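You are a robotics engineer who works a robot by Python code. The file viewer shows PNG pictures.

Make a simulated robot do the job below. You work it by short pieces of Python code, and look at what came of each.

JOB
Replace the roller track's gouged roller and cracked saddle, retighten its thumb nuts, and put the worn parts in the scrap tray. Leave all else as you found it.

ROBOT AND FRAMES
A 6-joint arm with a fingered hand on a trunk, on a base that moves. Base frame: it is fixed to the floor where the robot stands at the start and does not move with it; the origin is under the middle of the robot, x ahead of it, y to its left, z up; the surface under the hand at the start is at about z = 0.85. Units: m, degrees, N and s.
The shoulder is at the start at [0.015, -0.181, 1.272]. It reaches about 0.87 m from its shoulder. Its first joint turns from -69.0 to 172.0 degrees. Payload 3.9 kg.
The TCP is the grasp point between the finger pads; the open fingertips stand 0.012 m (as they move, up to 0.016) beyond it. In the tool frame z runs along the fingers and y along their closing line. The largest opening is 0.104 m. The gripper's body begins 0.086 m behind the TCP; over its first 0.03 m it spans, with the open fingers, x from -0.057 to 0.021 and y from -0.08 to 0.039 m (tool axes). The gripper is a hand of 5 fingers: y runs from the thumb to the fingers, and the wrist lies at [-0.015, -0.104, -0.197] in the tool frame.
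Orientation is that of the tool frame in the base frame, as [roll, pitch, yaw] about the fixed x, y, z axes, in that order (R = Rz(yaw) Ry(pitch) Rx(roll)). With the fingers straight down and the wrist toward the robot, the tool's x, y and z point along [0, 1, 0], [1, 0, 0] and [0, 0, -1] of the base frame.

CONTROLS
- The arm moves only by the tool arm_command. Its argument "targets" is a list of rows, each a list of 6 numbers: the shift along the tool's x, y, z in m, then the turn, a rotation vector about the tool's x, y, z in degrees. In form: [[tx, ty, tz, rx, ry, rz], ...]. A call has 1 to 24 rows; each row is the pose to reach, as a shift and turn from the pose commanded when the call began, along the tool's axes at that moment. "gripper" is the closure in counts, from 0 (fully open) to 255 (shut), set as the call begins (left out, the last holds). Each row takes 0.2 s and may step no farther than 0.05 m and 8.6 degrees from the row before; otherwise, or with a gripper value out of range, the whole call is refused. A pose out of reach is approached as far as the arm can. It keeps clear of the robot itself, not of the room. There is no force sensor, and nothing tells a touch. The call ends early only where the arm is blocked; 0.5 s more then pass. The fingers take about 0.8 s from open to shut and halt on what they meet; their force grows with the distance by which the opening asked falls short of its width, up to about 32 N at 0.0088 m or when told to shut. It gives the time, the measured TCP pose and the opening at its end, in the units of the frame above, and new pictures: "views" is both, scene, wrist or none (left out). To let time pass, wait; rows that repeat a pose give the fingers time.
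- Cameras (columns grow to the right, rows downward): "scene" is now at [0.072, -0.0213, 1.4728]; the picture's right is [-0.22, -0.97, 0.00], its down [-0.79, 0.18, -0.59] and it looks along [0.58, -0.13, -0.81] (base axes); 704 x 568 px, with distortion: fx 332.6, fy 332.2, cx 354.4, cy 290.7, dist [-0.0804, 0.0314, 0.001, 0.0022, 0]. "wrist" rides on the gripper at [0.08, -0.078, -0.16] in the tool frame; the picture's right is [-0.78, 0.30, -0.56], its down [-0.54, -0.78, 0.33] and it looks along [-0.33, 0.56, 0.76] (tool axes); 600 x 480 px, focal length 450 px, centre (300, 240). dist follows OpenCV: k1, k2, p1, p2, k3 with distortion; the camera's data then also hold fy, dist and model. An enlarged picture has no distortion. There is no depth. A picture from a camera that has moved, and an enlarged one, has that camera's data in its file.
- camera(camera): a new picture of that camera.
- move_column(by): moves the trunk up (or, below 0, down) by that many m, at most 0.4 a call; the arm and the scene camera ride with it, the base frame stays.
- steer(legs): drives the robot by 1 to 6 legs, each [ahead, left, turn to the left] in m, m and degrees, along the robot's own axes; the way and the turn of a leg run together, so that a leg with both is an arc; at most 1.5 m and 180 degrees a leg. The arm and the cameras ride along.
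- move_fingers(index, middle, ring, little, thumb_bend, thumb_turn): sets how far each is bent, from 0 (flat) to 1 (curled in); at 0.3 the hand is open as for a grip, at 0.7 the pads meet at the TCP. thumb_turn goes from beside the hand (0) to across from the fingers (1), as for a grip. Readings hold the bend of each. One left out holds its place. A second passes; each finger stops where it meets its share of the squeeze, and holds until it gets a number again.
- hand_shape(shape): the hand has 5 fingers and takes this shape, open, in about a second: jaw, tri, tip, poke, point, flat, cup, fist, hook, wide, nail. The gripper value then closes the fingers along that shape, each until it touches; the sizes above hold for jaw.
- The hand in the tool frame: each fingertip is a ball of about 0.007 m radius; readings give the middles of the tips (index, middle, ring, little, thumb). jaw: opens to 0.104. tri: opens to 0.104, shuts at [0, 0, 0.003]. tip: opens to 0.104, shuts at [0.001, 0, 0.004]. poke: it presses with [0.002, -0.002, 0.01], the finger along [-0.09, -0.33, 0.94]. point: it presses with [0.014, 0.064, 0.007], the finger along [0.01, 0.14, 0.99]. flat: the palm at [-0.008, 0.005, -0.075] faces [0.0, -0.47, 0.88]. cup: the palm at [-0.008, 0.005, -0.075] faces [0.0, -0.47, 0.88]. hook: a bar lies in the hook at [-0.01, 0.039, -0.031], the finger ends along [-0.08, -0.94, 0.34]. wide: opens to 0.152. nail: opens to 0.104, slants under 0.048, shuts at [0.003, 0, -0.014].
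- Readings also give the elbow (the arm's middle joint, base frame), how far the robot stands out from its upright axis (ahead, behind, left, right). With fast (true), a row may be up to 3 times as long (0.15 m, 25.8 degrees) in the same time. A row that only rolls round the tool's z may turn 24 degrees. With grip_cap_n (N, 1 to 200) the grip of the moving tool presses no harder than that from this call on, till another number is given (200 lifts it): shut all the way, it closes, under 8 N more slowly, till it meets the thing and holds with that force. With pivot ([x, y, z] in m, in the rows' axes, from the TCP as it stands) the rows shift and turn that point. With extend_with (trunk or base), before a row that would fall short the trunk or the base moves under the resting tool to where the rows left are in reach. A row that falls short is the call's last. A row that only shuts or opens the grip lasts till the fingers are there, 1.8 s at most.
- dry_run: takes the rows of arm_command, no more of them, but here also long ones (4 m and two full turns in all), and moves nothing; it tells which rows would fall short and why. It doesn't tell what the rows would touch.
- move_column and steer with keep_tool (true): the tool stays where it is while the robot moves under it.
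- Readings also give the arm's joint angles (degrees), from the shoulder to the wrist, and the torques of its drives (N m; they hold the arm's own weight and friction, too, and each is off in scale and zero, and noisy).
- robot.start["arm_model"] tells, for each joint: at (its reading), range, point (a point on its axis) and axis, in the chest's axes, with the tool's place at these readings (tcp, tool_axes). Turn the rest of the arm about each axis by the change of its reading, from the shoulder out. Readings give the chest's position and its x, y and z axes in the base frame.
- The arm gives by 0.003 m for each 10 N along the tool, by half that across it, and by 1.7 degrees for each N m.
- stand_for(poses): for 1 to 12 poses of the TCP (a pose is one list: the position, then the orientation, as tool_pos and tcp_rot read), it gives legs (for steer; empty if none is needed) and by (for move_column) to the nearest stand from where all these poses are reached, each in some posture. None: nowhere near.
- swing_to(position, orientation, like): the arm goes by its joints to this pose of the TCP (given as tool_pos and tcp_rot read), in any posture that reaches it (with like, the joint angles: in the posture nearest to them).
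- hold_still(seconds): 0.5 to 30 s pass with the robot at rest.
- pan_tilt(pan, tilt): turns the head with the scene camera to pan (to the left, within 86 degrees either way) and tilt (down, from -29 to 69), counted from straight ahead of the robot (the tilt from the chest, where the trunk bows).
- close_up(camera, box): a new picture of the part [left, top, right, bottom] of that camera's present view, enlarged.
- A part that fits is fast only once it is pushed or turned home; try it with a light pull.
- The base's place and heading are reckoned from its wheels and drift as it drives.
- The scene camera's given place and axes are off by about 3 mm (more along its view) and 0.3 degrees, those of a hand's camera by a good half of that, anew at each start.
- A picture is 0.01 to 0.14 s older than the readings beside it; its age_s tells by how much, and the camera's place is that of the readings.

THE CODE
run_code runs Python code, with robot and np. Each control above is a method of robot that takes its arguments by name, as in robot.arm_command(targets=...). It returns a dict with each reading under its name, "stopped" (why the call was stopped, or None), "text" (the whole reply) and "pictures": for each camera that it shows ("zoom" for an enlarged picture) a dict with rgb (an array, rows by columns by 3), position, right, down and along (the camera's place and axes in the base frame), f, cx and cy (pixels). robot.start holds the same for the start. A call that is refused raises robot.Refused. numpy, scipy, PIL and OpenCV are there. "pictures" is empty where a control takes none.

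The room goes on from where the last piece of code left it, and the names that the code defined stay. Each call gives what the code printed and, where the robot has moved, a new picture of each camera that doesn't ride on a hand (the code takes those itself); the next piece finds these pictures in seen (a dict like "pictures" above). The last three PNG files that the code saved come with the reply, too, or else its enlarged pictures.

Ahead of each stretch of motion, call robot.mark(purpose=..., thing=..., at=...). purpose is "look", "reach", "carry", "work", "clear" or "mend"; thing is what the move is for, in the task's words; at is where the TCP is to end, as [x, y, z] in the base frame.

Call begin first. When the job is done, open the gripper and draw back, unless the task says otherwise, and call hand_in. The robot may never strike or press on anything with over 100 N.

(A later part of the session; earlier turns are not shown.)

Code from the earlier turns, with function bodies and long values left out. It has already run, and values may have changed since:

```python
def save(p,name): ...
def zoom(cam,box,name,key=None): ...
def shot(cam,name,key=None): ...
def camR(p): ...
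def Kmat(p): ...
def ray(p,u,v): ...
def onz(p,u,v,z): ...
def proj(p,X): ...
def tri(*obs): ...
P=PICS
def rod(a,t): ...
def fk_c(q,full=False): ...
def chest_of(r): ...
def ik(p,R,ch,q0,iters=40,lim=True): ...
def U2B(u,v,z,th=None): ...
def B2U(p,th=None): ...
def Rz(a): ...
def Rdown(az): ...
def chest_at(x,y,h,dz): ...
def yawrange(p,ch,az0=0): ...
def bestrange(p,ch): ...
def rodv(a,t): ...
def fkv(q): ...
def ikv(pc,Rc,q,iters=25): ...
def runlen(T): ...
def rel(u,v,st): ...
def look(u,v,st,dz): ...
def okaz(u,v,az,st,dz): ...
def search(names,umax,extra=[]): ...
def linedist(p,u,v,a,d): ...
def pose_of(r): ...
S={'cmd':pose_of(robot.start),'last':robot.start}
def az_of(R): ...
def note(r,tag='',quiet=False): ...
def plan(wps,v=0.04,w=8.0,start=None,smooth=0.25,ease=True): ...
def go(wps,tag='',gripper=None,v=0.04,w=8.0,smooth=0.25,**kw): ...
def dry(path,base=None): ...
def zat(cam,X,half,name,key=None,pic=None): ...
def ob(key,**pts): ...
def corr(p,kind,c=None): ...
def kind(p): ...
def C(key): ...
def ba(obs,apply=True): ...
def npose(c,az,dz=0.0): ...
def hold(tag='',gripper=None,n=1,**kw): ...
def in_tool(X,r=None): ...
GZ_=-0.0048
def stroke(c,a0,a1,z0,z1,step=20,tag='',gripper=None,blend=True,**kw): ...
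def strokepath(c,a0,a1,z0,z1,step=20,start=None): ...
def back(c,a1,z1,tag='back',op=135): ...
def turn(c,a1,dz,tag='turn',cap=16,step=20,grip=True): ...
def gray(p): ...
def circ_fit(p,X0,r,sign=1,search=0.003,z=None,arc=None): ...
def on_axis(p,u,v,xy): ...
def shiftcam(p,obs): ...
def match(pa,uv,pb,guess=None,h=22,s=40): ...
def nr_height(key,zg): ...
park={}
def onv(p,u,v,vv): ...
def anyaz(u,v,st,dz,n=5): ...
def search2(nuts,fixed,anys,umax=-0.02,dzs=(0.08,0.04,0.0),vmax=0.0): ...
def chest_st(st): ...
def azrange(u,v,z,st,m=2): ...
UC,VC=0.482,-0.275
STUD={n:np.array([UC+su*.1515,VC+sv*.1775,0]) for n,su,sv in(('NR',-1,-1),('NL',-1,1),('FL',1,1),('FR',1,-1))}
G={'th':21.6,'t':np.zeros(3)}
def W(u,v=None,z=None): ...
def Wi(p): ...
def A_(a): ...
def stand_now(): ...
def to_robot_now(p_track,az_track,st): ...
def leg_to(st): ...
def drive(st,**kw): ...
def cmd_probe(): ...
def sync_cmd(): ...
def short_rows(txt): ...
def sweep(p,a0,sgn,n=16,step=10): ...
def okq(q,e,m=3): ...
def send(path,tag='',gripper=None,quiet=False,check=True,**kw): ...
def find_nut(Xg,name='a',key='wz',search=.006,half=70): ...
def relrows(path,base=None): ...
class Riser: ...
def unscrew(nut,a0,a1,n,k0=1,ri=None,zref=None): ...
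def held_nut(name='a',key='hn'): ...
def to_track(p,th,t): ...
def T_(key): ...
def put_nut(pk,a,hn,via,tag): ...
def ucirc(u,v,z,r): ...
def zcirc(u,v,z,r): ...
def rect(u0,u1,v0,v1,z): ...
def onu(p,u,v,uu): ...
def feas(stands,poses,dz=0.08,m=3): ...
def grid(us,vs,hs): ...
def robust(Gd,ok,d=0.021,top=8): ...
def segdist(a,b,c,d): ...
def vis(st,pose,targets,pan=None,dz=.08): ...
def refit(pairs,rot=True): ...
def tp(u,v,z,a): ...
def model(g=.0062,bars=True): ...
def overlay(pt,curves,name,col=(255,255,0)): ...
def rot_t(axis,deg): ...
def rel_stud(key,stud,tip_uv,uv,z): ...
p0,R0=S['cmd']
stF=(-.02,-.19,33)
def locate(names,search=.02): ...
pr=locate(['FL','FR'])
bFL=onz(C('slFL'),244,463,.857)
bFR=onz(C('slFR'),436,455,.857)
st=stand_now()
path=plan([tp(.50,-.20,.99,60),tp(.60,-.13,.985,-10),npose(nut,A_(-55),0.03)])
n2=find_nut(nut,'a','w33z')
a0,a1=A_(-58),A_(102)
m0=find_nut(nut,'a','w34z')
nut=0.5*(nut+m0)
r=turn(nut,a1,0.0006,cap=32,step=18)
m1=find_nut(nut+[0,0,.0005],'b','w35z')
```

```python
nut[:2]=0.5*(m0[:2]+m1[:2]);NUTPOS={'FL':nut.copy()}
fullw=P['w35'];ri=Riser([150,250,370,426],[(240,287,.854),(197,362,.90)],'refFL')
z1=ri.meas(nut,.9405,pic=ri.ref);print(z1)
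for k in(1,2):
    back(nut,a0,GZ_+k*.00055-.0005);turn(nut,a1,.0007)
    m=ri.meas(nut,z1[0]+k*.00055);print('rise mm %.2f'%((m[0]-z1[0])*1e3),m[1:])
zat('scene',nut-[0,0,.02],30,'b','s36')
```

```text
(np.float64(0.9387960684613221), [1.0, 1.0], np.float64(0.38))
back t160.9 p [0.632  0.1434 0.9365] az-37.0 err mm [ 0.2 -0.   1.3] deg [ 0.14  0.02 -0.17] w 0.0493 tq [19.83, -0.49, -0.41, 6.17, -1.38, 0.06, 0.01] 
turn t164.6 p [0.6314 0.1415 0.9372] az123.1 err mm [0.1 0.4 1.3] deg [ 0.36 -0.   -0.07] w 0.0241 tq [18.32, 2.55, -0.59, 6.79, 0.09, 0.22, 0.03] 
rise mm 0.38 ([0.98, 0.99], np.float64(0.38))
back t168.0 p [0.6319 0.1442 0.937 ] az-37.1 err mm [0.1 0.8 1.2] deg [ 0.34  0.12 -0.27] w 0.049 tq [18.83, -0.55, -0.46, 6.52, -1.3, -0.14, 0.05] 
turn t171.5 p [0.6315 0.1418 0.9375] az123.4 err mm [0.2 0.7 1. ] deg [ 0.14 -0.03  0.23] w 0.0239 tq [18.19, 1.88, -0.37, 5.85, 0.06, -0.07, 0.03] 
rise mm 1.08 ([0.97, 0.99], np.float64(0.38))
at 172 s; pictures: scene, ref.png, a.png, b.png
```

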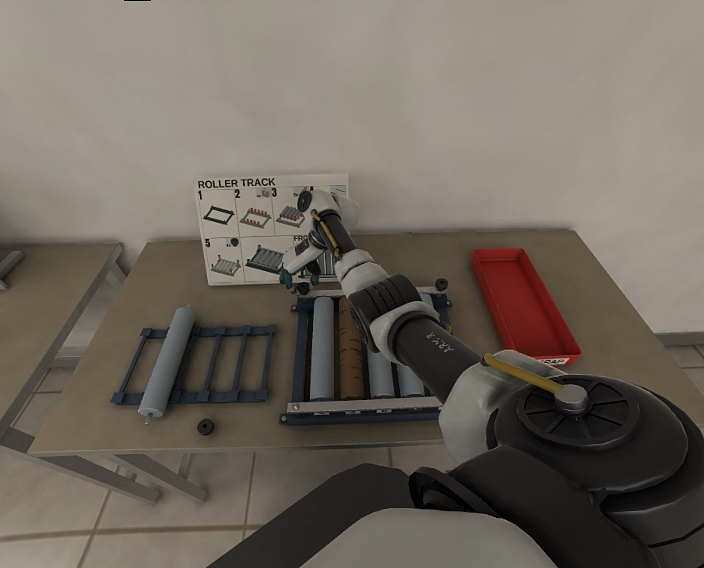

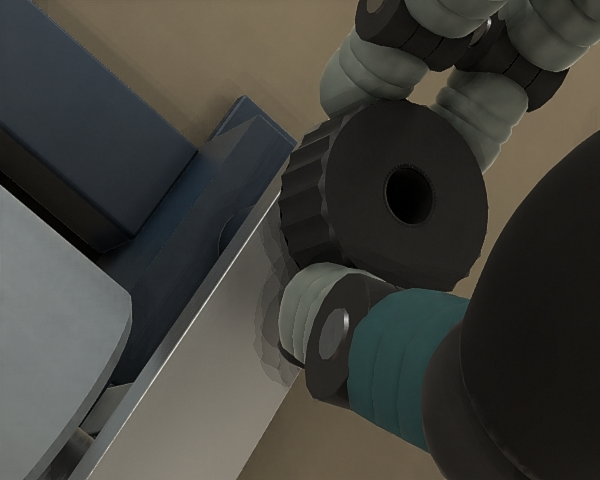

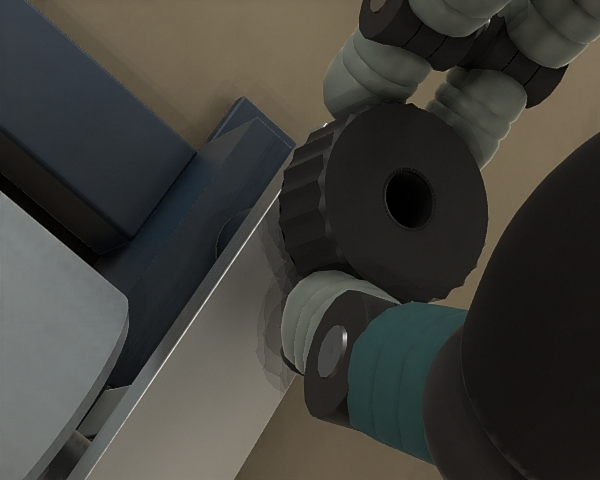

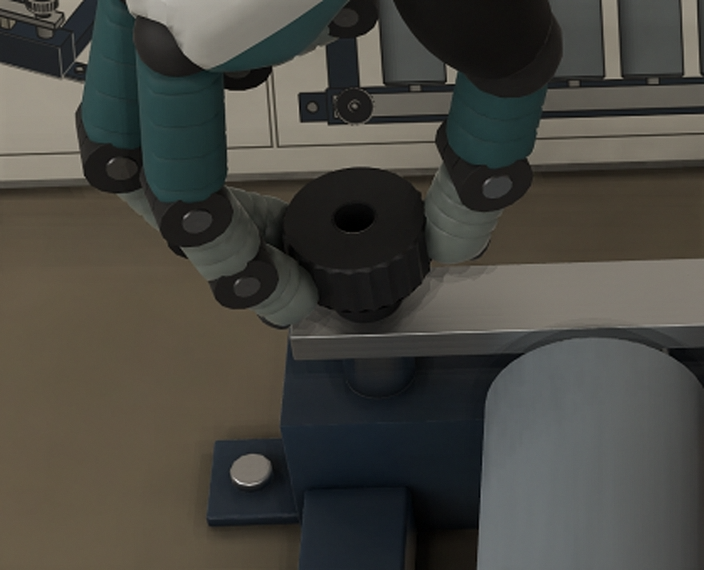

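```python
nutFL=nut.copy()
off=nut-W(STUD['FL']+[0,0,.94]);print('FL offset',off)
nut=W(STUD['FR']+[0,0,.94])+0.5*off
for a in(-135,-125,-115,90,100,110):print(a,ik(nut+[0,0,GZ_],Rdown(A_(a)),chest_of(S['last']),[30,10,0,70,0,-100,-(a-33)*.9],100,False)[0].round())
robot.mark(purpose='reach',thing='far right thumb nut',at=nut.tolist())
p0,R0=S['cmd']
path=[S['cmd']]+plan([(p0+[0,0,.035],Rdown(A_(95))),tp(.60,-.27,.99,0),npose(nut+Rz(G['th'])@[-.005,.02,0],A_(-90),0.04),npose(nut,A_(-105),0.028)],w=8.4)
print(len(path))
r=send(path,'above FR',gripper=130)
n2=find_nut(nut,'a','w37z');nut=0.4*nut+0.6*n2
print([ (round(a-G['th']),w) for a,w in(sweep(nut+[0,0,GZ_],A_(-100),-1,12,4),sweep(nut+[0,0,GZ_],A_(40),1,20,4))])
```

```text
FL offset [-0.0009  0.0021  0.    ]
-135 [  52.   28.    0.   24.   -6. -109.  139.]
-125 [  47.   28.    0.   31.   -9. -108.  131.]
-115 [  40.   28.    0.   43.   -9. -109.  123.]
90 [ 32.  51.   0.  45.  78. -91. -90.]
100 [  55.   46.    0.   16.   59.  -96. -113.]
110 [  44.   45.    0.   35.   65. -107. -113.]
27
above FR t177.7 p [ 0.7427 -0.1626  0.9805] az-63.1 err mm [-1.   0.5 -0.1] deg [ 0.18 -0.13 -0.  ] w 0.0505 tq [13.45, 7.84, -0.52, 5.69, -1.38, -0.12, 0.01] 
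above FR t178.8 p [ 0.76   -0.1892  0.9677] az-83.9 err mm [-1.3 -0.1 -0.3] deg [ 0.28  0.23 -0.07] w 0.0505 tq [15.05, 7.57, -0.36, 5.29, -1.37, -0.13, 0.06] 
nut px [298.3 224.7] score 0.43 off mm [ 1.9 -0.3  0. ]
[(-136, 'the arm is stretched'), (100, 'the arm is stretched')]
at 179 s; pictures: scene, a.png
```

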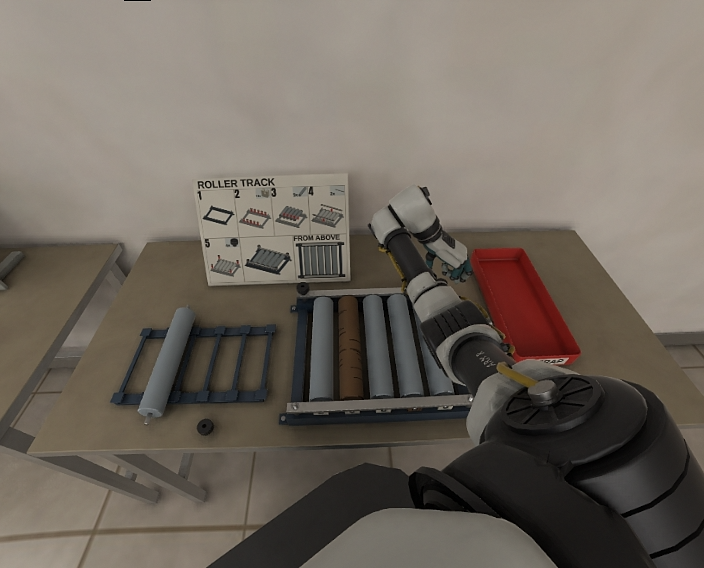

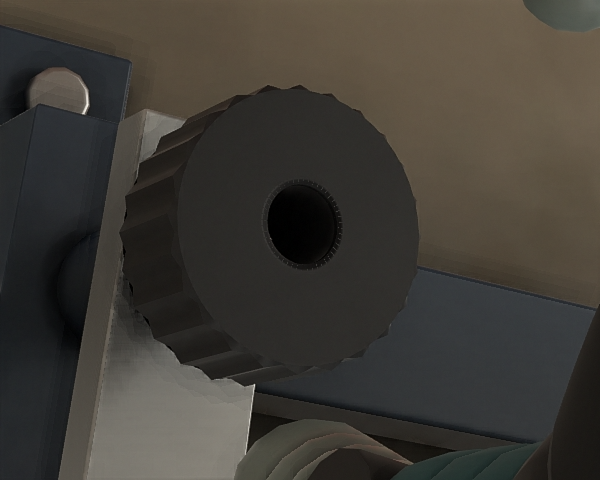

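```python
a0,a1=A_(-126),A_(94)
r=go([npose(nut,A_(-118),0.012),npose(nut,a0,GZ_)],'at FR',v=0.015);S['az']=a0
m0=find_nut(nut,'a','w38z');nut=0.7*nut+0.3*m0
robot.mark(purpose='work',thing='far right thumb nut',at=nut.tolist())
r=turn(nut,a1,0.0008,cap=32,step=18)
m1=find_nut(nut+[0,0,.0007],'b','w39z');shot('wrist','c','w39');print(r['fingertips'],r['joint angles'])
```

```text
at FR t180.7 p [ 0.763  -0.1895  0.9342] az-104.7 err mm [ 0.3  0.1 -1. ] deg [0.15 0.17 0.13] w 0.0505 tq [15.64, 7.36, -0.57, 5.93, -1.22, -0.47, 0.04] 
nut px [307.7 236.3] score 0.43 off mm [0.5 0.2 0. ]
turn t185.4 p [ 0.7569 -0.1929  0.9361] az115.3 err mm [-4.2 -1.9  0.1] deg [0.5  0.35 0.13] w 0.0187 tq [14.75, 15.38, -0.62, 6.29, -0.77, 2.35, -0.26] 
nut px [308.4 240.2] score 0.44 off mm [ 0.3 -0.5  0. ]
[[0.0087, 0.0134, 0.0042], [-0.012, 0.02, 0.0035], [-0.0253, -0.005, -0.0652], [-0.0375, -0.0058, -0.0692], [-0.0017, -0.0185, 0.0016]] [34.7, 50.4, 0.0, 42.8, 76.6, -93.8, -94.7]
at 185 s; pictures: scene, a.png, b.png, c.png
```

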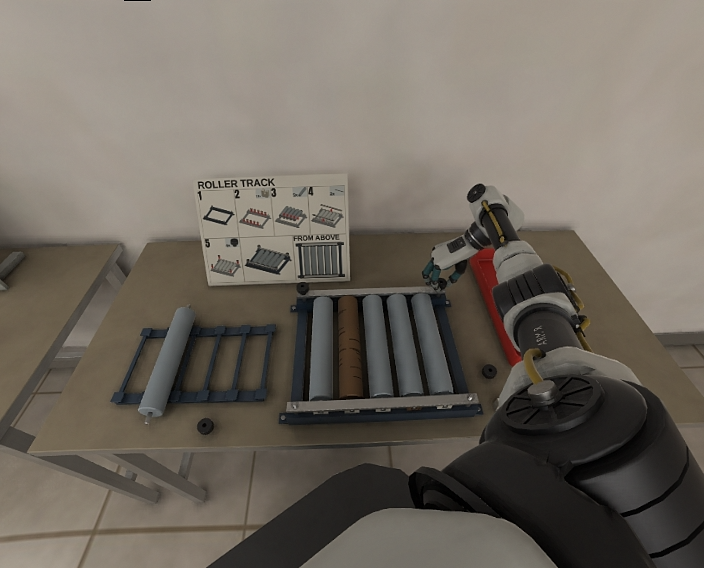

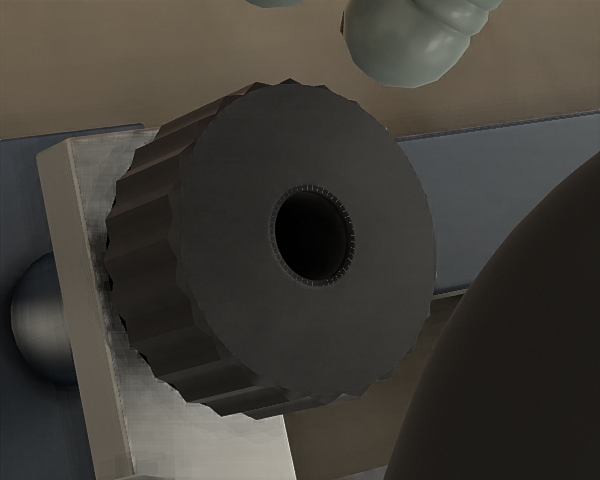

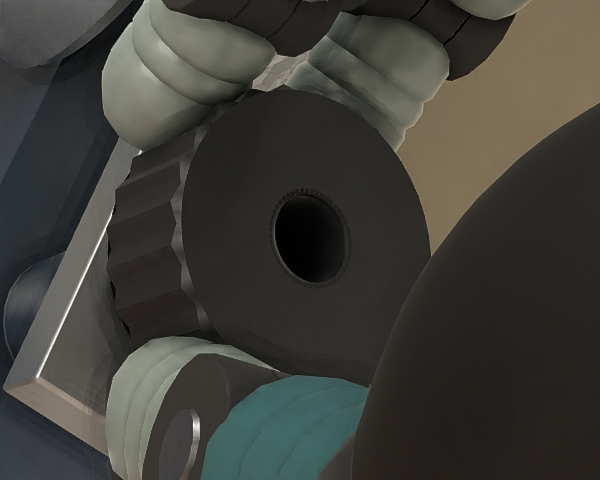

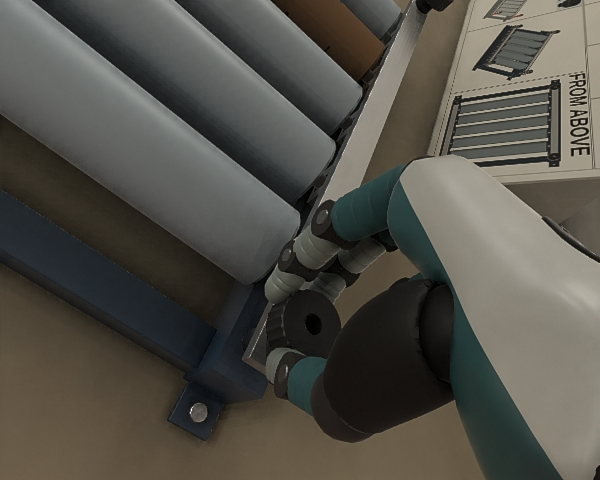

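```python
NUTPOS['FR']=nut.copy()
a0,a1=A_(-108),A_(82)
back(nut,a0,GZ_+.0002);r=turn(nut,a1,.0008)
fullw=shot('wrist','c','w40');print(r['fingertips'])
```

```text
back t190.4 p [ 0.7623 -0.1882  0.9354] az-86.6 err mm [-0.4  1.   0. ] deg [ 0.11 -0.09  0.23] w 0.0488 tq [14.8, 7.56, -0.49, 5.37, -1.43, -0.35, 0.01] 
turn t194.8 p [ 0.7619 -0.1897  0.936 ] az103.2 err mm [ 1.   1.2 -0.2] deg [0.29 0.07 0.03] w 0.0256 tq [9.96, 14.92, -0.67, 3.65, -0.54, -0.09, 0.07] 
[[0.0089, 0.0184, 0.0041], [-0.0098, 0.0194, 0.0031], [-0.0248, -0.0045, -0.0659], [-0.037, -0.0053, -0.0715], [0.0008, -0.0194, 0.0027]]
at 195 s; pictures: scene, c.png
```

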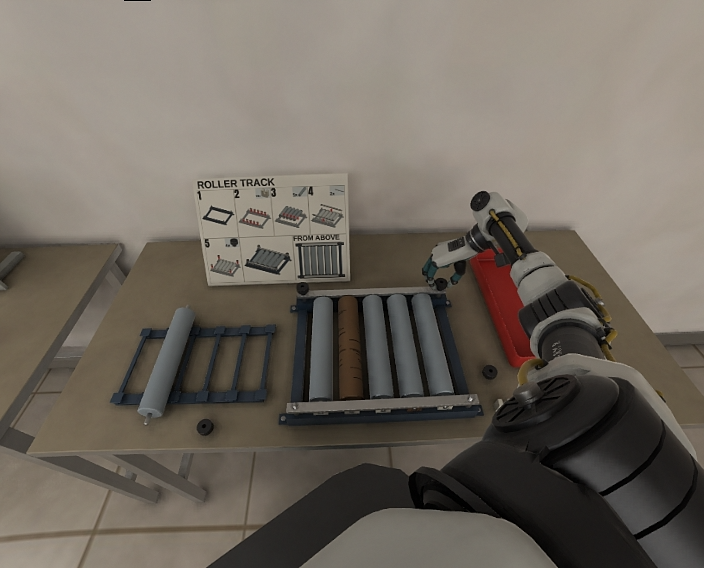

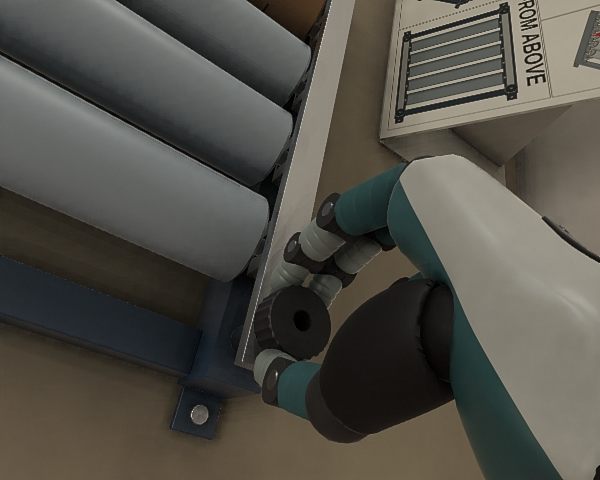

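```python
ri=Riser([150,270,370,446],[(200,414,.857),(236,364,.907)],'refFR')
z1=ri.meas(nut,.9414,pic=ri.ref);print(z1)
for k in range(1,5):
    back(nut,a0,GZ_+.0014+(k-1)*.00066-.0005);turn(nut,a1,.0009+(0.0035 if k==4 else 0))
    m=ri.meas(nut,z1[0]+k*.00066+(.002 if k==4 else 0));print('rise mm %.2f'%((m[0]-z1[0])*1e3),m[1:])
zat('scene',nut-[0,0,.02],30,'b','s41')
```

```text
(np.float64(0.9396228444529856), [1.0, 1.0], np.float64(0.38))
back t198.8 p [ 0.7621 -0.1895  0.9367] az-86.9 err mm [-0.6 -0.3  0.6] deg [ 0.4   0.02 -0.07] w 0.0491 tq [14.59, 8.41, -0.24, 5.73, -1.45, -0.2, 0.03] 
turn t203.1 p [ 0.7603 -0.1899  0.9362] az103.3 err mm [-0.6  1.  -0.8] deg [ 0.68 -0.25  0.13] w 0.0222 tq [11.04, 14.96, -0.4, 3.87, -0.32, 0.63, -0.09] 
rise mm 0.38 ([0.97, 0.95], np.float64(0.37))
back t206.9 p [ 0.7638 -0.1892  0.9354] az-87.2 err mm [ 1.1  0.  -1.4] deg [ 0.1   0.01 -0.37] w 0.0488 tq [14.77, 7.78, -0.15, 5.65, -1.42, -0.26, 0.04] 
turn t211.1 p [ 0.7621 -0.189   0.9373] az103.5 err mm [ 1.2  1.9 -0.4] deg [ 0.75 -0.13  0.33] w 0.0228 tq [9.9, 14.8, -0.15, 3.68, -0.59, -0.06, 0.0] 
rise mm 1.03 ([0.93, 0.98], np.float64(0.38))
back t215.0 p [ 0.7633 -0.1895  0.9374] az-86.6 err mm [ 0.6 -0.3 -0. ] deg [ 0.41 -0.08  0.23] w 0.0496 tq [15.04, 8.61, -0.48, 5.96, -1.26, -0.36, 0.12] 
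turn t219.1 p [ 0.7617 -0.1901  0.9375] az103.2 err mm [ 0.8  0.8 -0.8] deg [ 0.65 -0.16  0.03] w 0.025 tq [10.33, 14.57, -0.23, 3.72, -0.24, 0.13, 0.08] 
rise mm 1.80 ([0.94, 0.97], np.float64(0.38))
back t223.0 p [ 0.7634 -0.1878  0.9379] az-87.0 err mm [ 0.7  1.4 -0.2] deg [ 0.32 -0.28 -0.17] w 0.0496 tq [14.43, 7.74, -0.4, 5.99, -1.45, -0.32, -0.02] 
turn t227.4 p [ 0.7607 -0.1907  0.9403] az103.3 err mm [-0.2  0.2 -2.2] deg [ 0.48 -0.3   0.13] w 0.0226 tq [10.35, 15.72, -0.36, 3.59, -0.59, 0.13, 0.05] 
rise mm 5.08 ([0.9, 0.96], np.float64(0.41))
at 227 s; pictures: scene, ref.png, a.png, b.png
```

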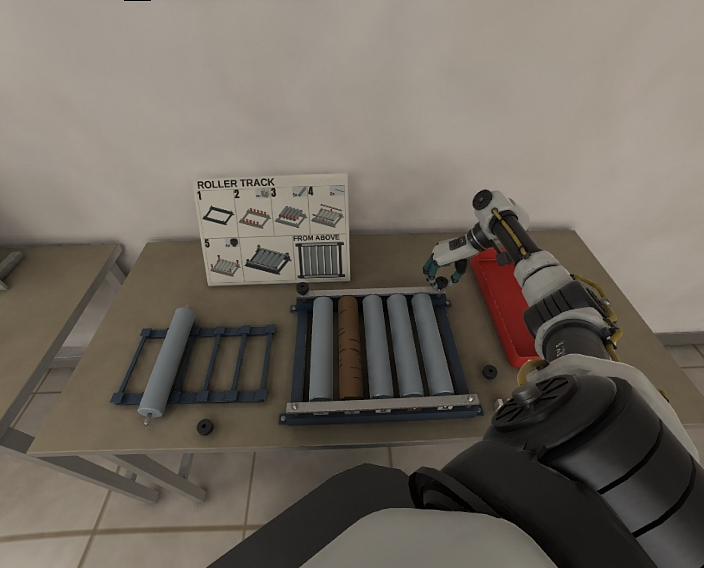

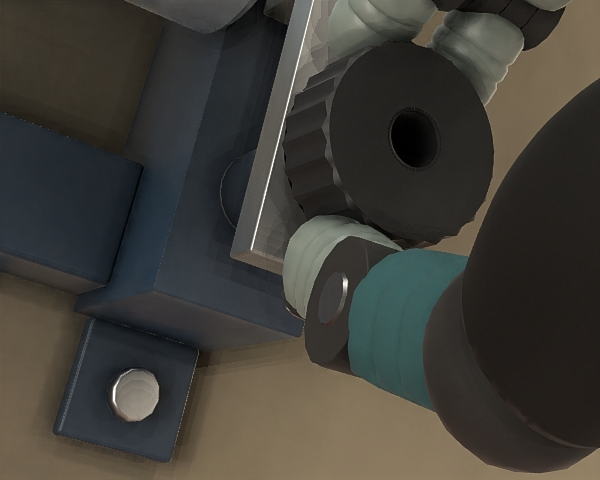

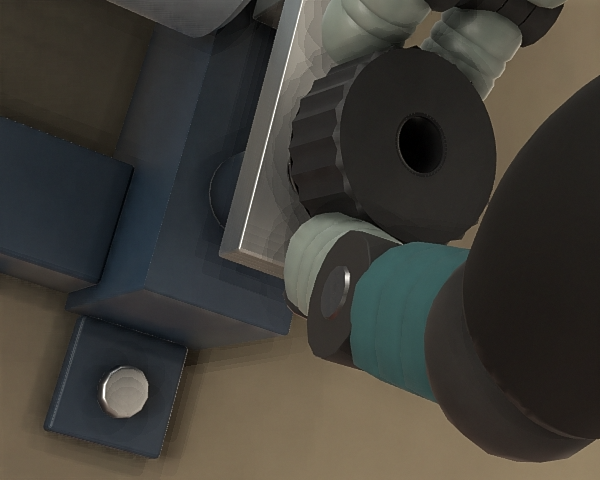

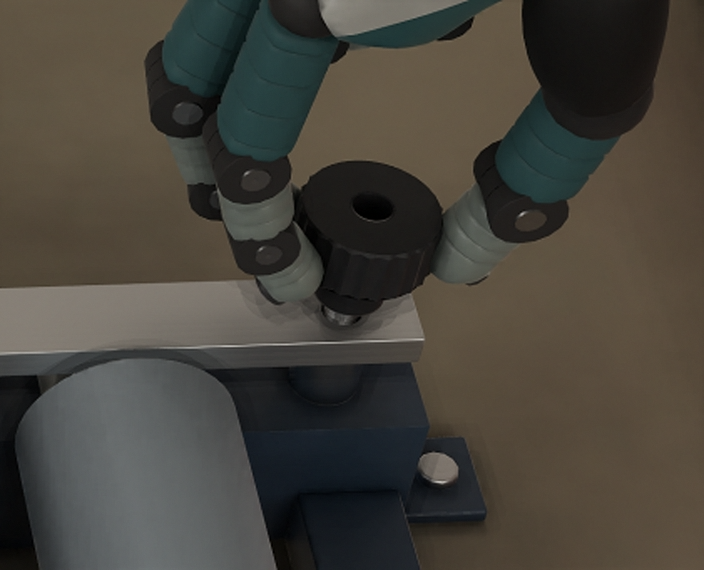

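```python
st=stand_now()
for u in(.57,.6,.62):print(u,[azrange(u,-.54,z,st) for z in(.875,.92,.965)])
park['FR']=np.array([.585,-.538,.85]);pk=W(park['FR'])
robot.mark(purpose='carry',thing='far right thumb nut',at=(pk+[0,0,.024]).tolist())
p0,R0=S['cmd']
r=go([(p0+[0,0,.024],R0)],'lift',v=0.008)
z,c,sc=held_nut();zs=C(zat('scene',nut+[0,0,.01],30,'b','s42z'))
c2,sc2=circ_fit(zs,pose_of(r)[0]+[0,0,.004],.004,search=.008);Xn,e=tri((z,*c),(zs,*c2));hn=in_tool(Xn);print(c,sc,c2,sc2,hn,e)
```

```text
0.57 [[(-137, 92)], [(-107, -42), (52, 107)], [(-92, -62), (72, 122)]]
0.6 [[(-127, 77)], [(-137, -22), (27, 87)], [(-102, -47), (52, 97)]]
0.62 [[(-117, 67)], [(-127, 77)], [(-137, -37), (42, 87)]]
lift t229.0 p [ 0.7616 -0.1912  0.9668] az103.1 err mm [ 0.7 -0.3  0.3] deg [ 0.43 -0.1  -0.07] w 0.0254 tq [9.72, 14.94, -0.35, 4.52, 0.14, 0.32, 0.12] 
[319.3807 270.1946] 0.3790143170027872 [379.3981 217.8659] 0.3704133714824274 [-0.003  -0.0023 -0.0044] [0.0001, 0.0001]
at 229 s; pictures: scene, a.png, b.png
```

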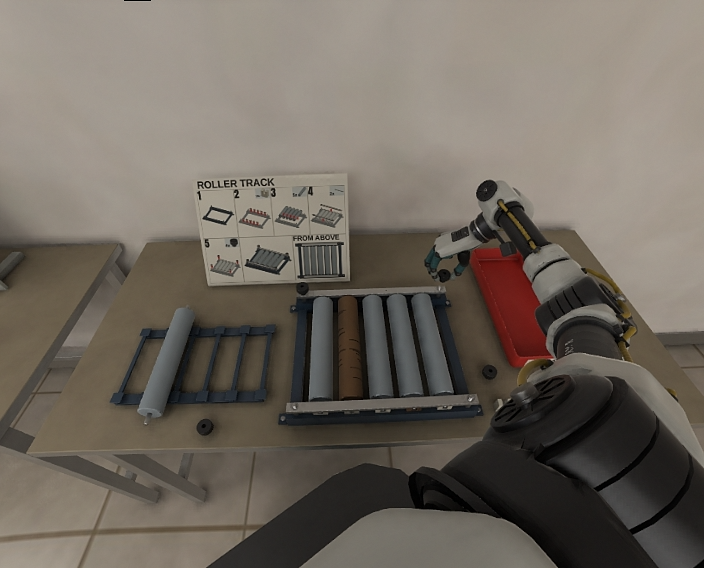

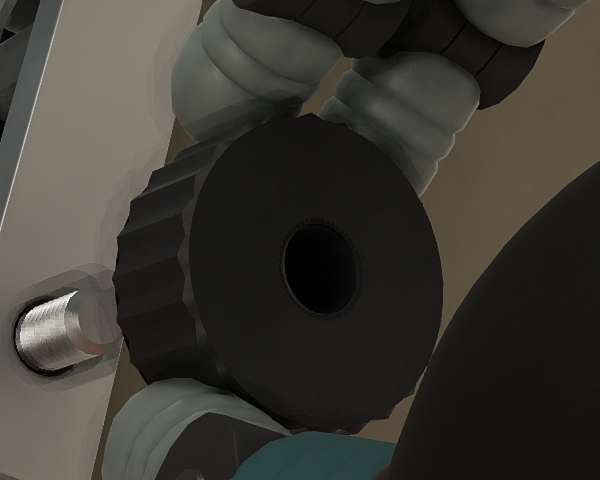

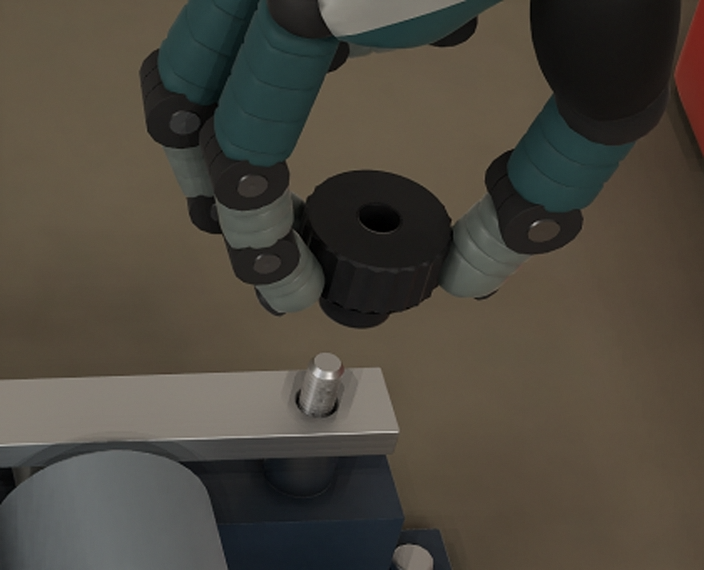

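```python
park['FR']=np.array([.578,-.537,.85]);pk=W(park['FR'])
r=put_nut(pk,A_(62),hn,[tp(.61,-.515,.962,76),tp(.583,-.536,.935,66)],'set FR')
zoom('wrist',[200,250,400,410],'a','w43z')
robot.mark(purpose='reach',thing='far bar',at=W(.6335,-.451,.9125).tolist())
p0,R0=S['cmd']
path=[S['cmd']]+plan([(p0+[0,0,.04],R0),tp(.60,-.52,.952,58),tp(.63,-.465,.957,25),tp(.6335,-.451,.95,0)],v=0.03)
print(len(path),dry(path))
```

```text
set FR t231.9 p [ 0.7388 -0.2904  0.8728] az83.0 err mm [ 0.3 -0.1 -0.2] deg [ 0.39 -0.15 -0.17] w 0.0254 tq [5.31, 17.34, -0.08, 1.69, 0.05, 0.35, 0.14] 
13 would fall short: row 9, 10, 11, 12, 13 (row 9: joint 4 at its end (1 is at the shoulder); short by 0.01 m and 6.0 degrees; another posture of the arm reaches the last pose; with extend_with the robot looks for a place from which the rows are in reach)
fingertips at the last pose, as now bent (base frame): [[0.773, -0.175, 0.946], [0.78, -0.191, 0.947], [0.765, -0.214, 1.016], [0.768, -0.226, 1.02], [0.74, -0.196, 0.948]]
at 232 s; pictures: scene, a.png
```

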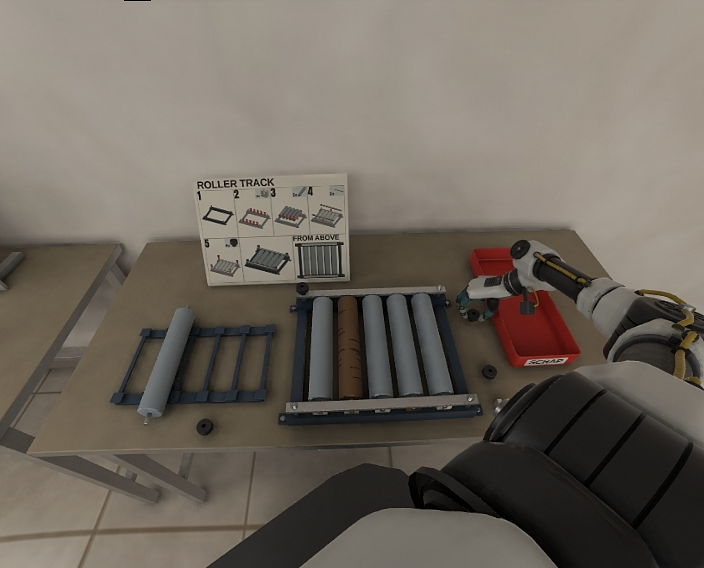

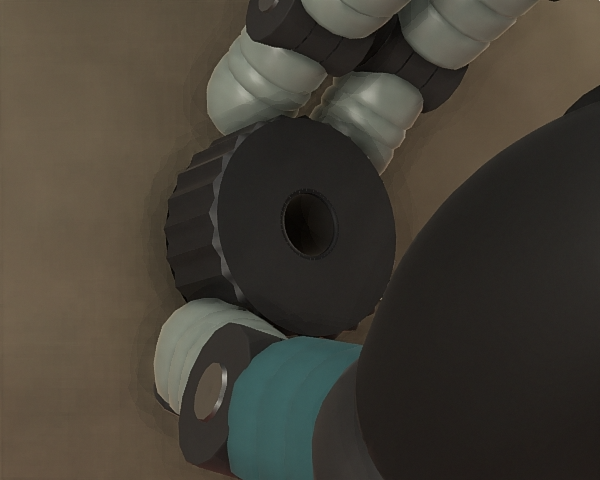

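```python
print(S['last']['joint angles'],S['last']['elbow'])
for wps in ([(p0+[0,0,.04],R0),tp(.61,-.515,.955,72),tp(.635,-.46,.957,62),tp(.6345,-.451,.953,25),tp(.6335,-.451,.95,0)],):
    path=[S['cmd']]+plan(wps,v=0.03);print(len(path),dry(path))
    q=np.array(S['last']['joint angles'])
    for p,R in path:
        q,e=ik(p,R,chest_of(S['last']),q,40,False);print(q.round(),round(e,4))
```

```text
[-11.6, 67.4, 0.0, 65.4, 111.7, -52.2, -72.4] [0.4648, -0.4602, 1.2178]
16 every row is in reach
fingertips at the last pose, as now bent (base frame): [[0.773, -0.175, 0.946], [0.78, -0.191, 0.947], [0.765, -0.214, 1.016], [0.768, -0.226, 1.02], [0.74, -0.196, 0.948]]
[ -9.  66.   0.  63. 110. -54. -73.] 0.0
[-12.  69.   0.  66. 113. -53. -72.] 0.0
[-16.  74.   0.  69. 119. -51. -71.] 0.0
[ -9.  73.   0.  67. 114. -59. -72.] 0.0
[  2.  69.   0.  64. 105. -68. -72.] 0.0
[  3.  68.   0.  69. 101. -65. -64.] 0.0
[  3.  66.   0.  73.  96. -62. -55.] 0.0
[ -1.  67.   0.  77.  92. -55. -44.] 0.0
[ -6.  69.   0.  82.  89. -48. -32.] 0.0
[-11.  71.   0.  87.  82. -42. -17.] 0.0
[-15.  71.   0.  90.  72. -38.  -2.] 0.0
[-16.  70.   0.  92.  61. -38.  14.] 0.0
[-17.  68.   0.  94.  50. -40.  27.] 0.0
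[-16.  66.   0.  95.  42. -45.  38.] 0.0
[-14.  62.   0.  96.  35. -50.  46.] 0.0
[-13.  61.   0.  96.  32. -53.  49.] 0.0
at 232 s; pictures: scene
```

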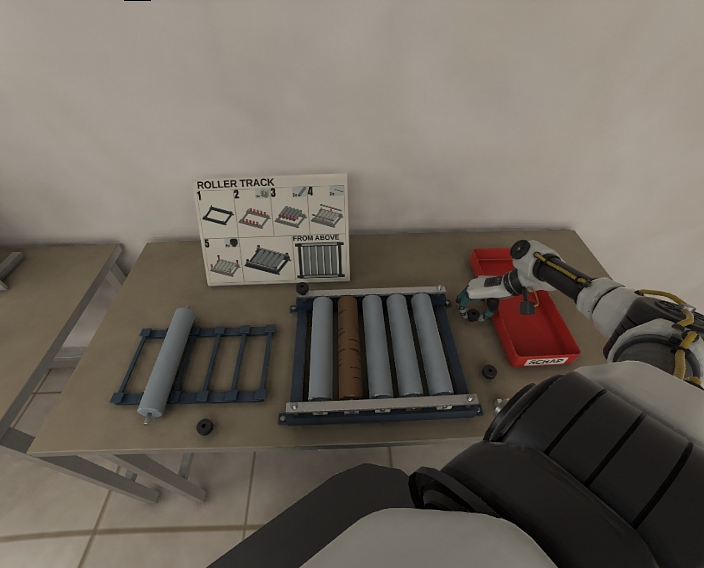

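```python
r=send(path,'above far bar',gripper=138)
z=zoom('wrist',[150,240,400,440],'a','w44z')
def bar_model(uc,z=.9125): return [rect(uc-.01,uc+.01,VC-.1935,VC+.1935,z)]+[zcirc(uc,VC+s*.1775,zz,rr) for s in(-1,1) for zz,rr in((z,.005),(.9265,.0028))]
overlay(T_('w44z'),bar_model(.6335),'b')
zat('scene',W(.6,-.49,.9),50,'c','s44z')
```

```text
above far bar t236.5 p [ 0.7594 -0.1886  0.9514] az20.9 err mm [-0.9  0.9  1.4] deg [ 0.39 -0.17 -0.27] w 0.0483 tq [7.16, 13.06, -0.22, 3.24, -1.23, 0.42, 0.01]
at 236 s; pictures: scene, a.png, b.png, c.png
```

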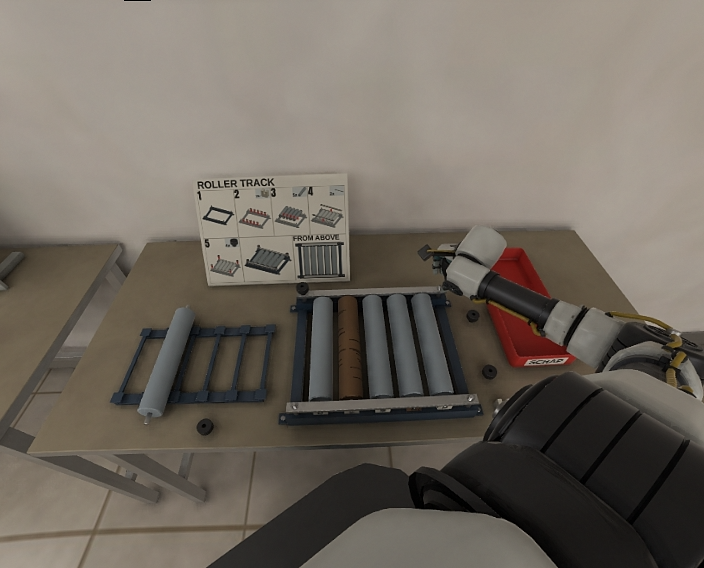

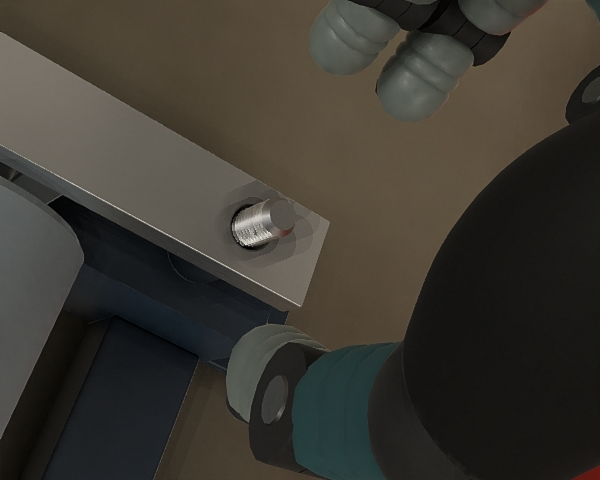

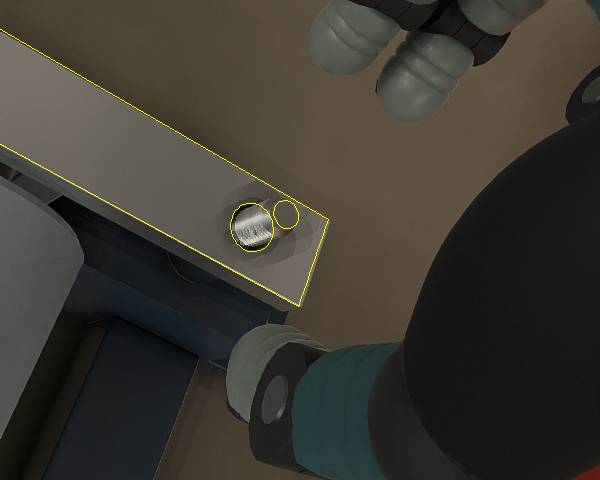

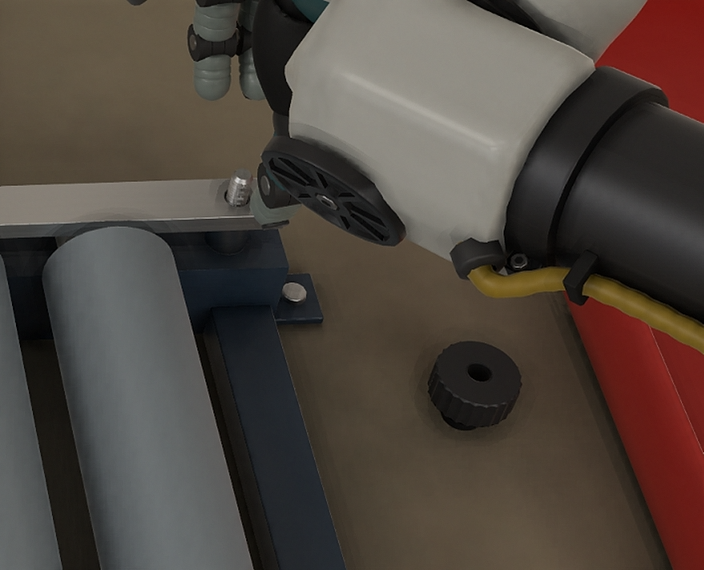

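```python
def bar_pose(grip,pivot,phi,tau):
    """grip: hand pose with the bar seated; phi swing about z, tau raises the right end"""
    Pp=W(pivot+[0,0,.9095]);M=Rz(phi)@rot_t([1,0,0],-tau);return Pp+M@(grip[0]-Pp),M@grip[1]
r=go([tp(.6335,-.450,.925,0),tp(.6335,-.450,.9118,0)],'at far bar',v=0.012,gripper=160);print(Wi(r['tool_pos']))
z=zoom('wrist',[150,240,400,440],'x','w45z');overlay(T_('w45z'),bar_model(.6335),'a')
```

```text
at far bar t238.6 p [ 0.7596 -0.1886  0.9117] az21.2 err mm [-0.4 -0.  -0.1] deg [ 0.39 -0.17  0.03] w 0.0397 tq [7.25, 13.0, -0.18, 3.87, -1.13, 0.49, 0.04] 
[ 0.6332 -0.4499  0.9117]
at 239 s; pictures: scene, x.png, a.png
```

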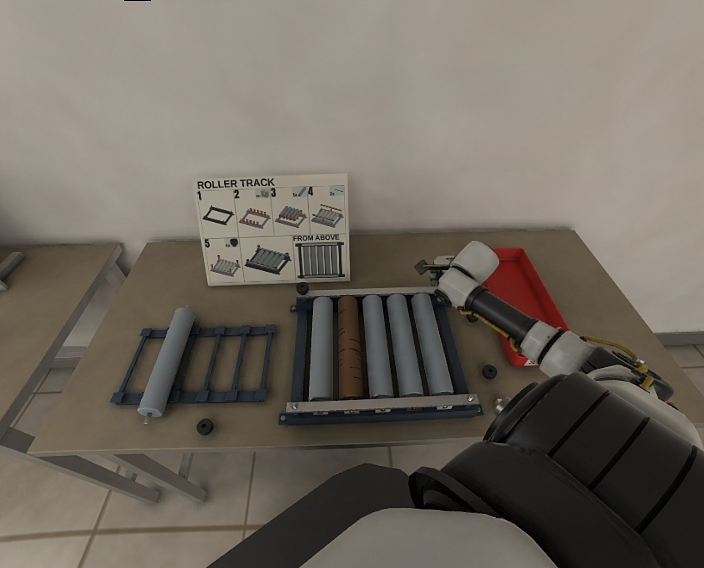

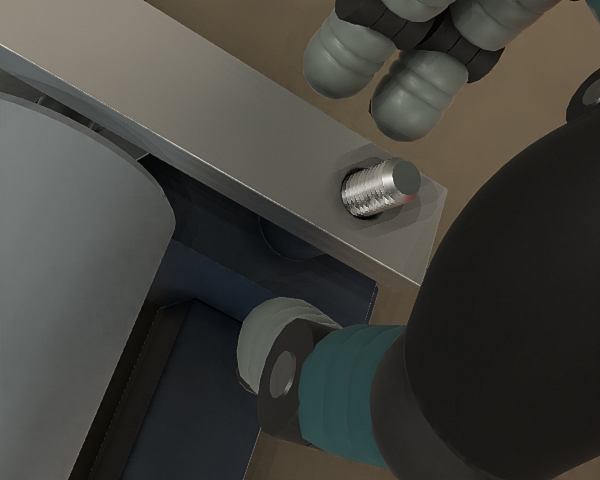

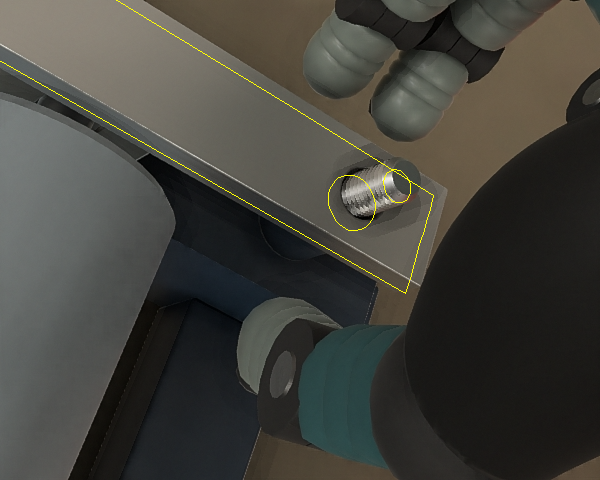

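```python
pa,pb=T_('w44z'),T_('w45z')
F=[((330,221),(447,189),.9125),((301,306),(419,285),.9125),((282,213),(405,179),.9255),((288,312),(376,286),.89),((115,317),(193,298),.874)]
obs=[(onz(pa,*a,z),*b) for a,b,z in F];print([o[0] for o in obs])
def shiftcam(p,obs,reg=0.02):
    A=np.eye(3)*reg;b=np.zeros(3)
    for Xk,u,v in obs:
        o,d=ray(p,u,v);M=np.eye(3)-np.outer(d,d);A+=M;b+=M@(np.array(Xk)-o)
    q=dict(p);q['position']=np.array(p['position'])+np.linalg.solve(A,b);return q
for reg in(.02,1e-5):
    q=shiftcam(pb,obs,reg);print((q['position']-pb['position'])*1e3,[(proj(q,X_)-[u,v]).round(1) for X_,u,v in obs])
print(robot.camera(camera='wrist')['pictures']['wrist']['position'],P['w45z']['position'],P['w45z']['age_s'])
z=zoom('wrist',[150,240,400,440],'x','w46z');overlay(T_('w46z'),bar_model(.6335),'a')
zat('scene',W(.6335,-.45,.91),25,'b','s46z')
```

```text
[array([ 0.6435, -0.469 ,  0.9125]), array([ 0.6237, -0.469 ,  0.9125]), array([ 0.6338, -0.452 ,  0.9255]), array([ 0.6292, -0.4775,  0.89  ]), array([ 0.6153, -0.4452,  0.874 ])]
[-1.772   0.012  -1.3029] [array([-4.5, -1.5]), array([-3.9, -1.2]), array([-5.7, -5.1]), array([12.2,  7.3]), array([ 0.2, -0.2])]
[-1.7121 -0.0674 -1.4527] [array([-4.4, -1.5]), array([-3.8, -1.2]), array([-5.6, -5.2]), array([12.2,  7.3]), array([ 0.1, -0.2])]
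[ 0.6585 -0.1439  1.0724] [ 0.6585 -0.1439  1.0724] 0.022
at 239 s; pictures: x.png, a.png, b.png
```

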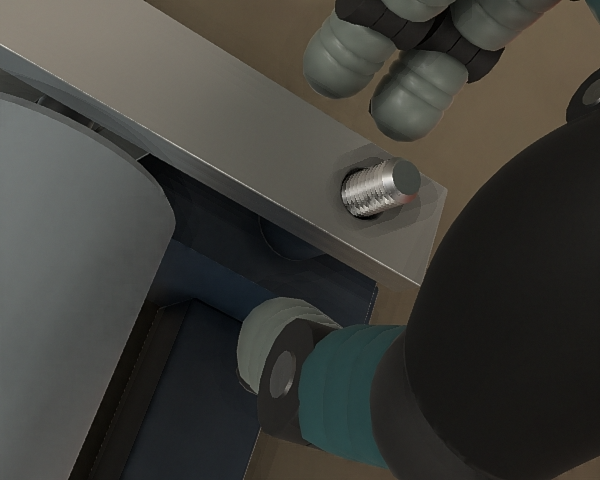

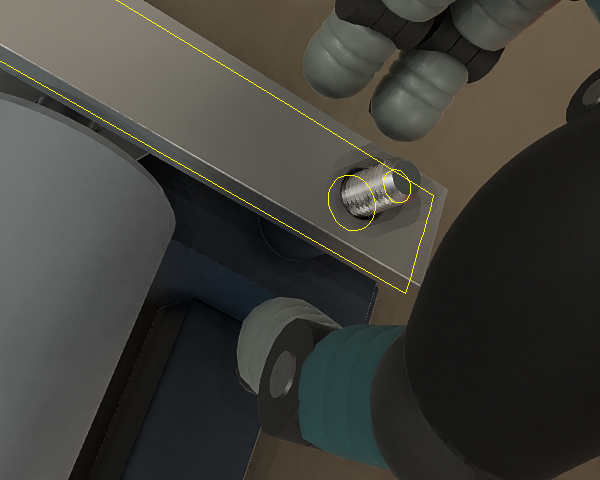

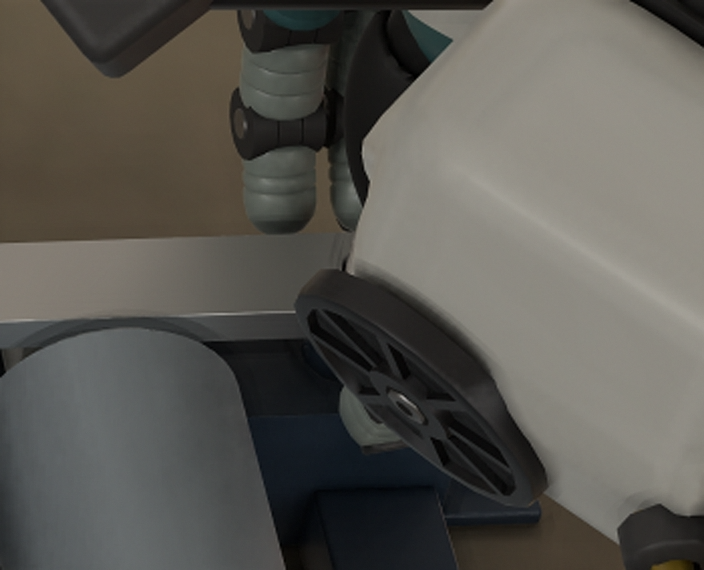

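```python
p0,R0=S['cmd'];gp=(p0+Rz(G['th'])@[.0015,0,.001],R0)
r=send([gp,gp],'grip',gripper=255,grip_cap_n=12);print(r['fingertips'])
zoom('wrist',[150,240,400,440],'a','w47z')
robot.mark(purpose='work',thing='far bar',at=bar_pose(gp,STUD['FL'],15,0)[0].tolist())
r=send([bar_pose(gp,STUD['FL'],0,t) for t in(.3,.8,1.3,1.6)],'tilt');print(r['fingertips'])
zoom('wrist',[150,240,400,440],'b','w48z');zat('scene',W(STUD['FL']+[0,0,.915]),30,'c','s48L')
```

```text
grip t239.5 p [ 0.7624 -0.1882  0.9137] az21.2 err mm [ 1.  -0.2  0.9] deg [ 0.35 -0.08  0.03] w 0.0232 tq [7.27, 12.53, -0.46, 3.76, -1.15, 0.52, 0.04] 
[[0.0092, 0.0169, 0.0042], [-0.0092, 0.0163, 0.0048], [-0.0247, -0.007, -0.0561], [-0.0362, -0.0082, -0.0624], [0.0007, -0.0205, 0.0024]]
tilt t241.0 p [ 0.7606 -0.1881  0.9212] az21.1 err mm [-0.7 -0.3 -1.4] deg [ 0.41  0.05 -0.07] w 0.0162 tq [7.48, 13.48, -0.45, 4.46, -1.05, 0.5, 0.08] 
[[0.0092, 0.0145, 0.0034], [-0.0095, 0.0125, 0.0039], [-0.0254, -0.0074, -0.064], [-0.0366, -0.0086, -0.0695], [0.0, -0.0151, 0.0019]]
at 241 s; pictures: scene, a.png, b.png, c.png
```

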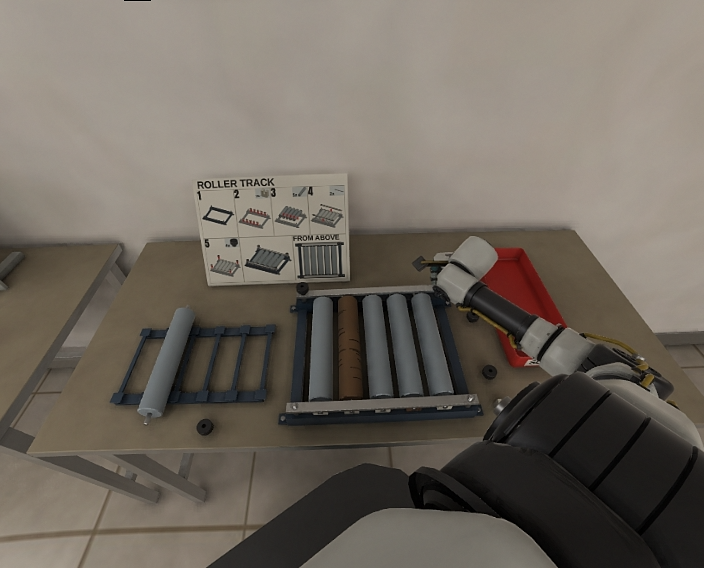

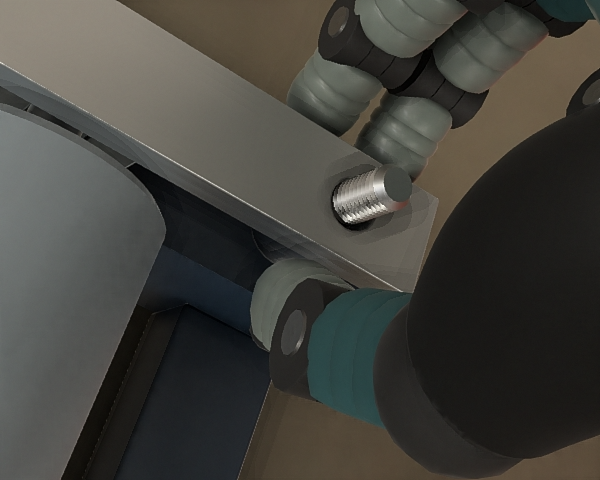

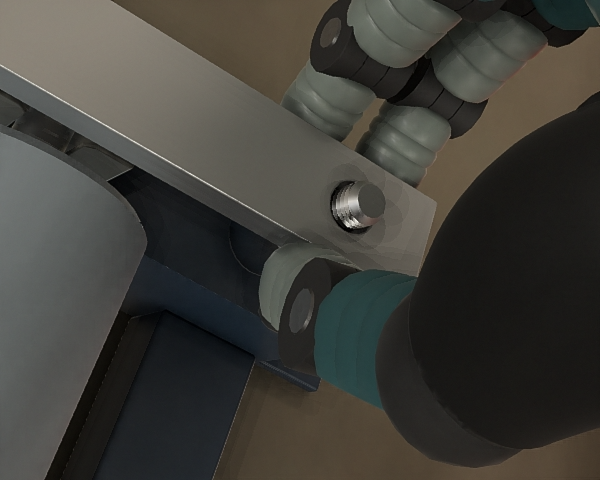

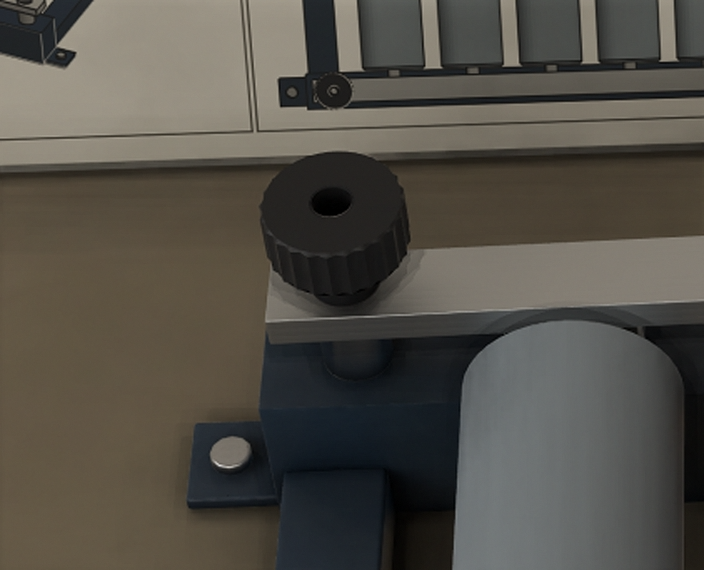

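```python
r=send([bar_pose(gp,STUD['FL'],0,t) for t in(2.0,2.6,3.2,3.8,4.1)],'tilt');print(r['fingertips'],Wi(r['tool_pos']))
zoom('wrist',[150,240,400,440],'a','w49z');zat('scene',W(STUD['FL']+[0,0,.915]),30,'c','s49L');zat('scene',W(.6335,-.42,.915),35,'b','s49R')
```

```text
tilt t242.5 p [ 0.7611 -0.1876  0.9377] az21.2 err mm [ 0.2 -0.6 -0.3] deg [ 0.33 -0.3   0.06] w 0.0158 tq [7.28, 14.22, -0.31, 4.62, -1.19, 0.51, 0.13] 
[[0.0084, 0.0133, 0.0041], [-0.0081, 0.0133, 0.0038], [-0.0247, -0.0045, -0.0648], [-0.0368, -0.0051, -0.0709], [0.0009, -0.016, 0.0028]] [ 0.6349 -0.4495  0.9377]
at 243 s; pictures: scene, a.png, c.png, b.png
```

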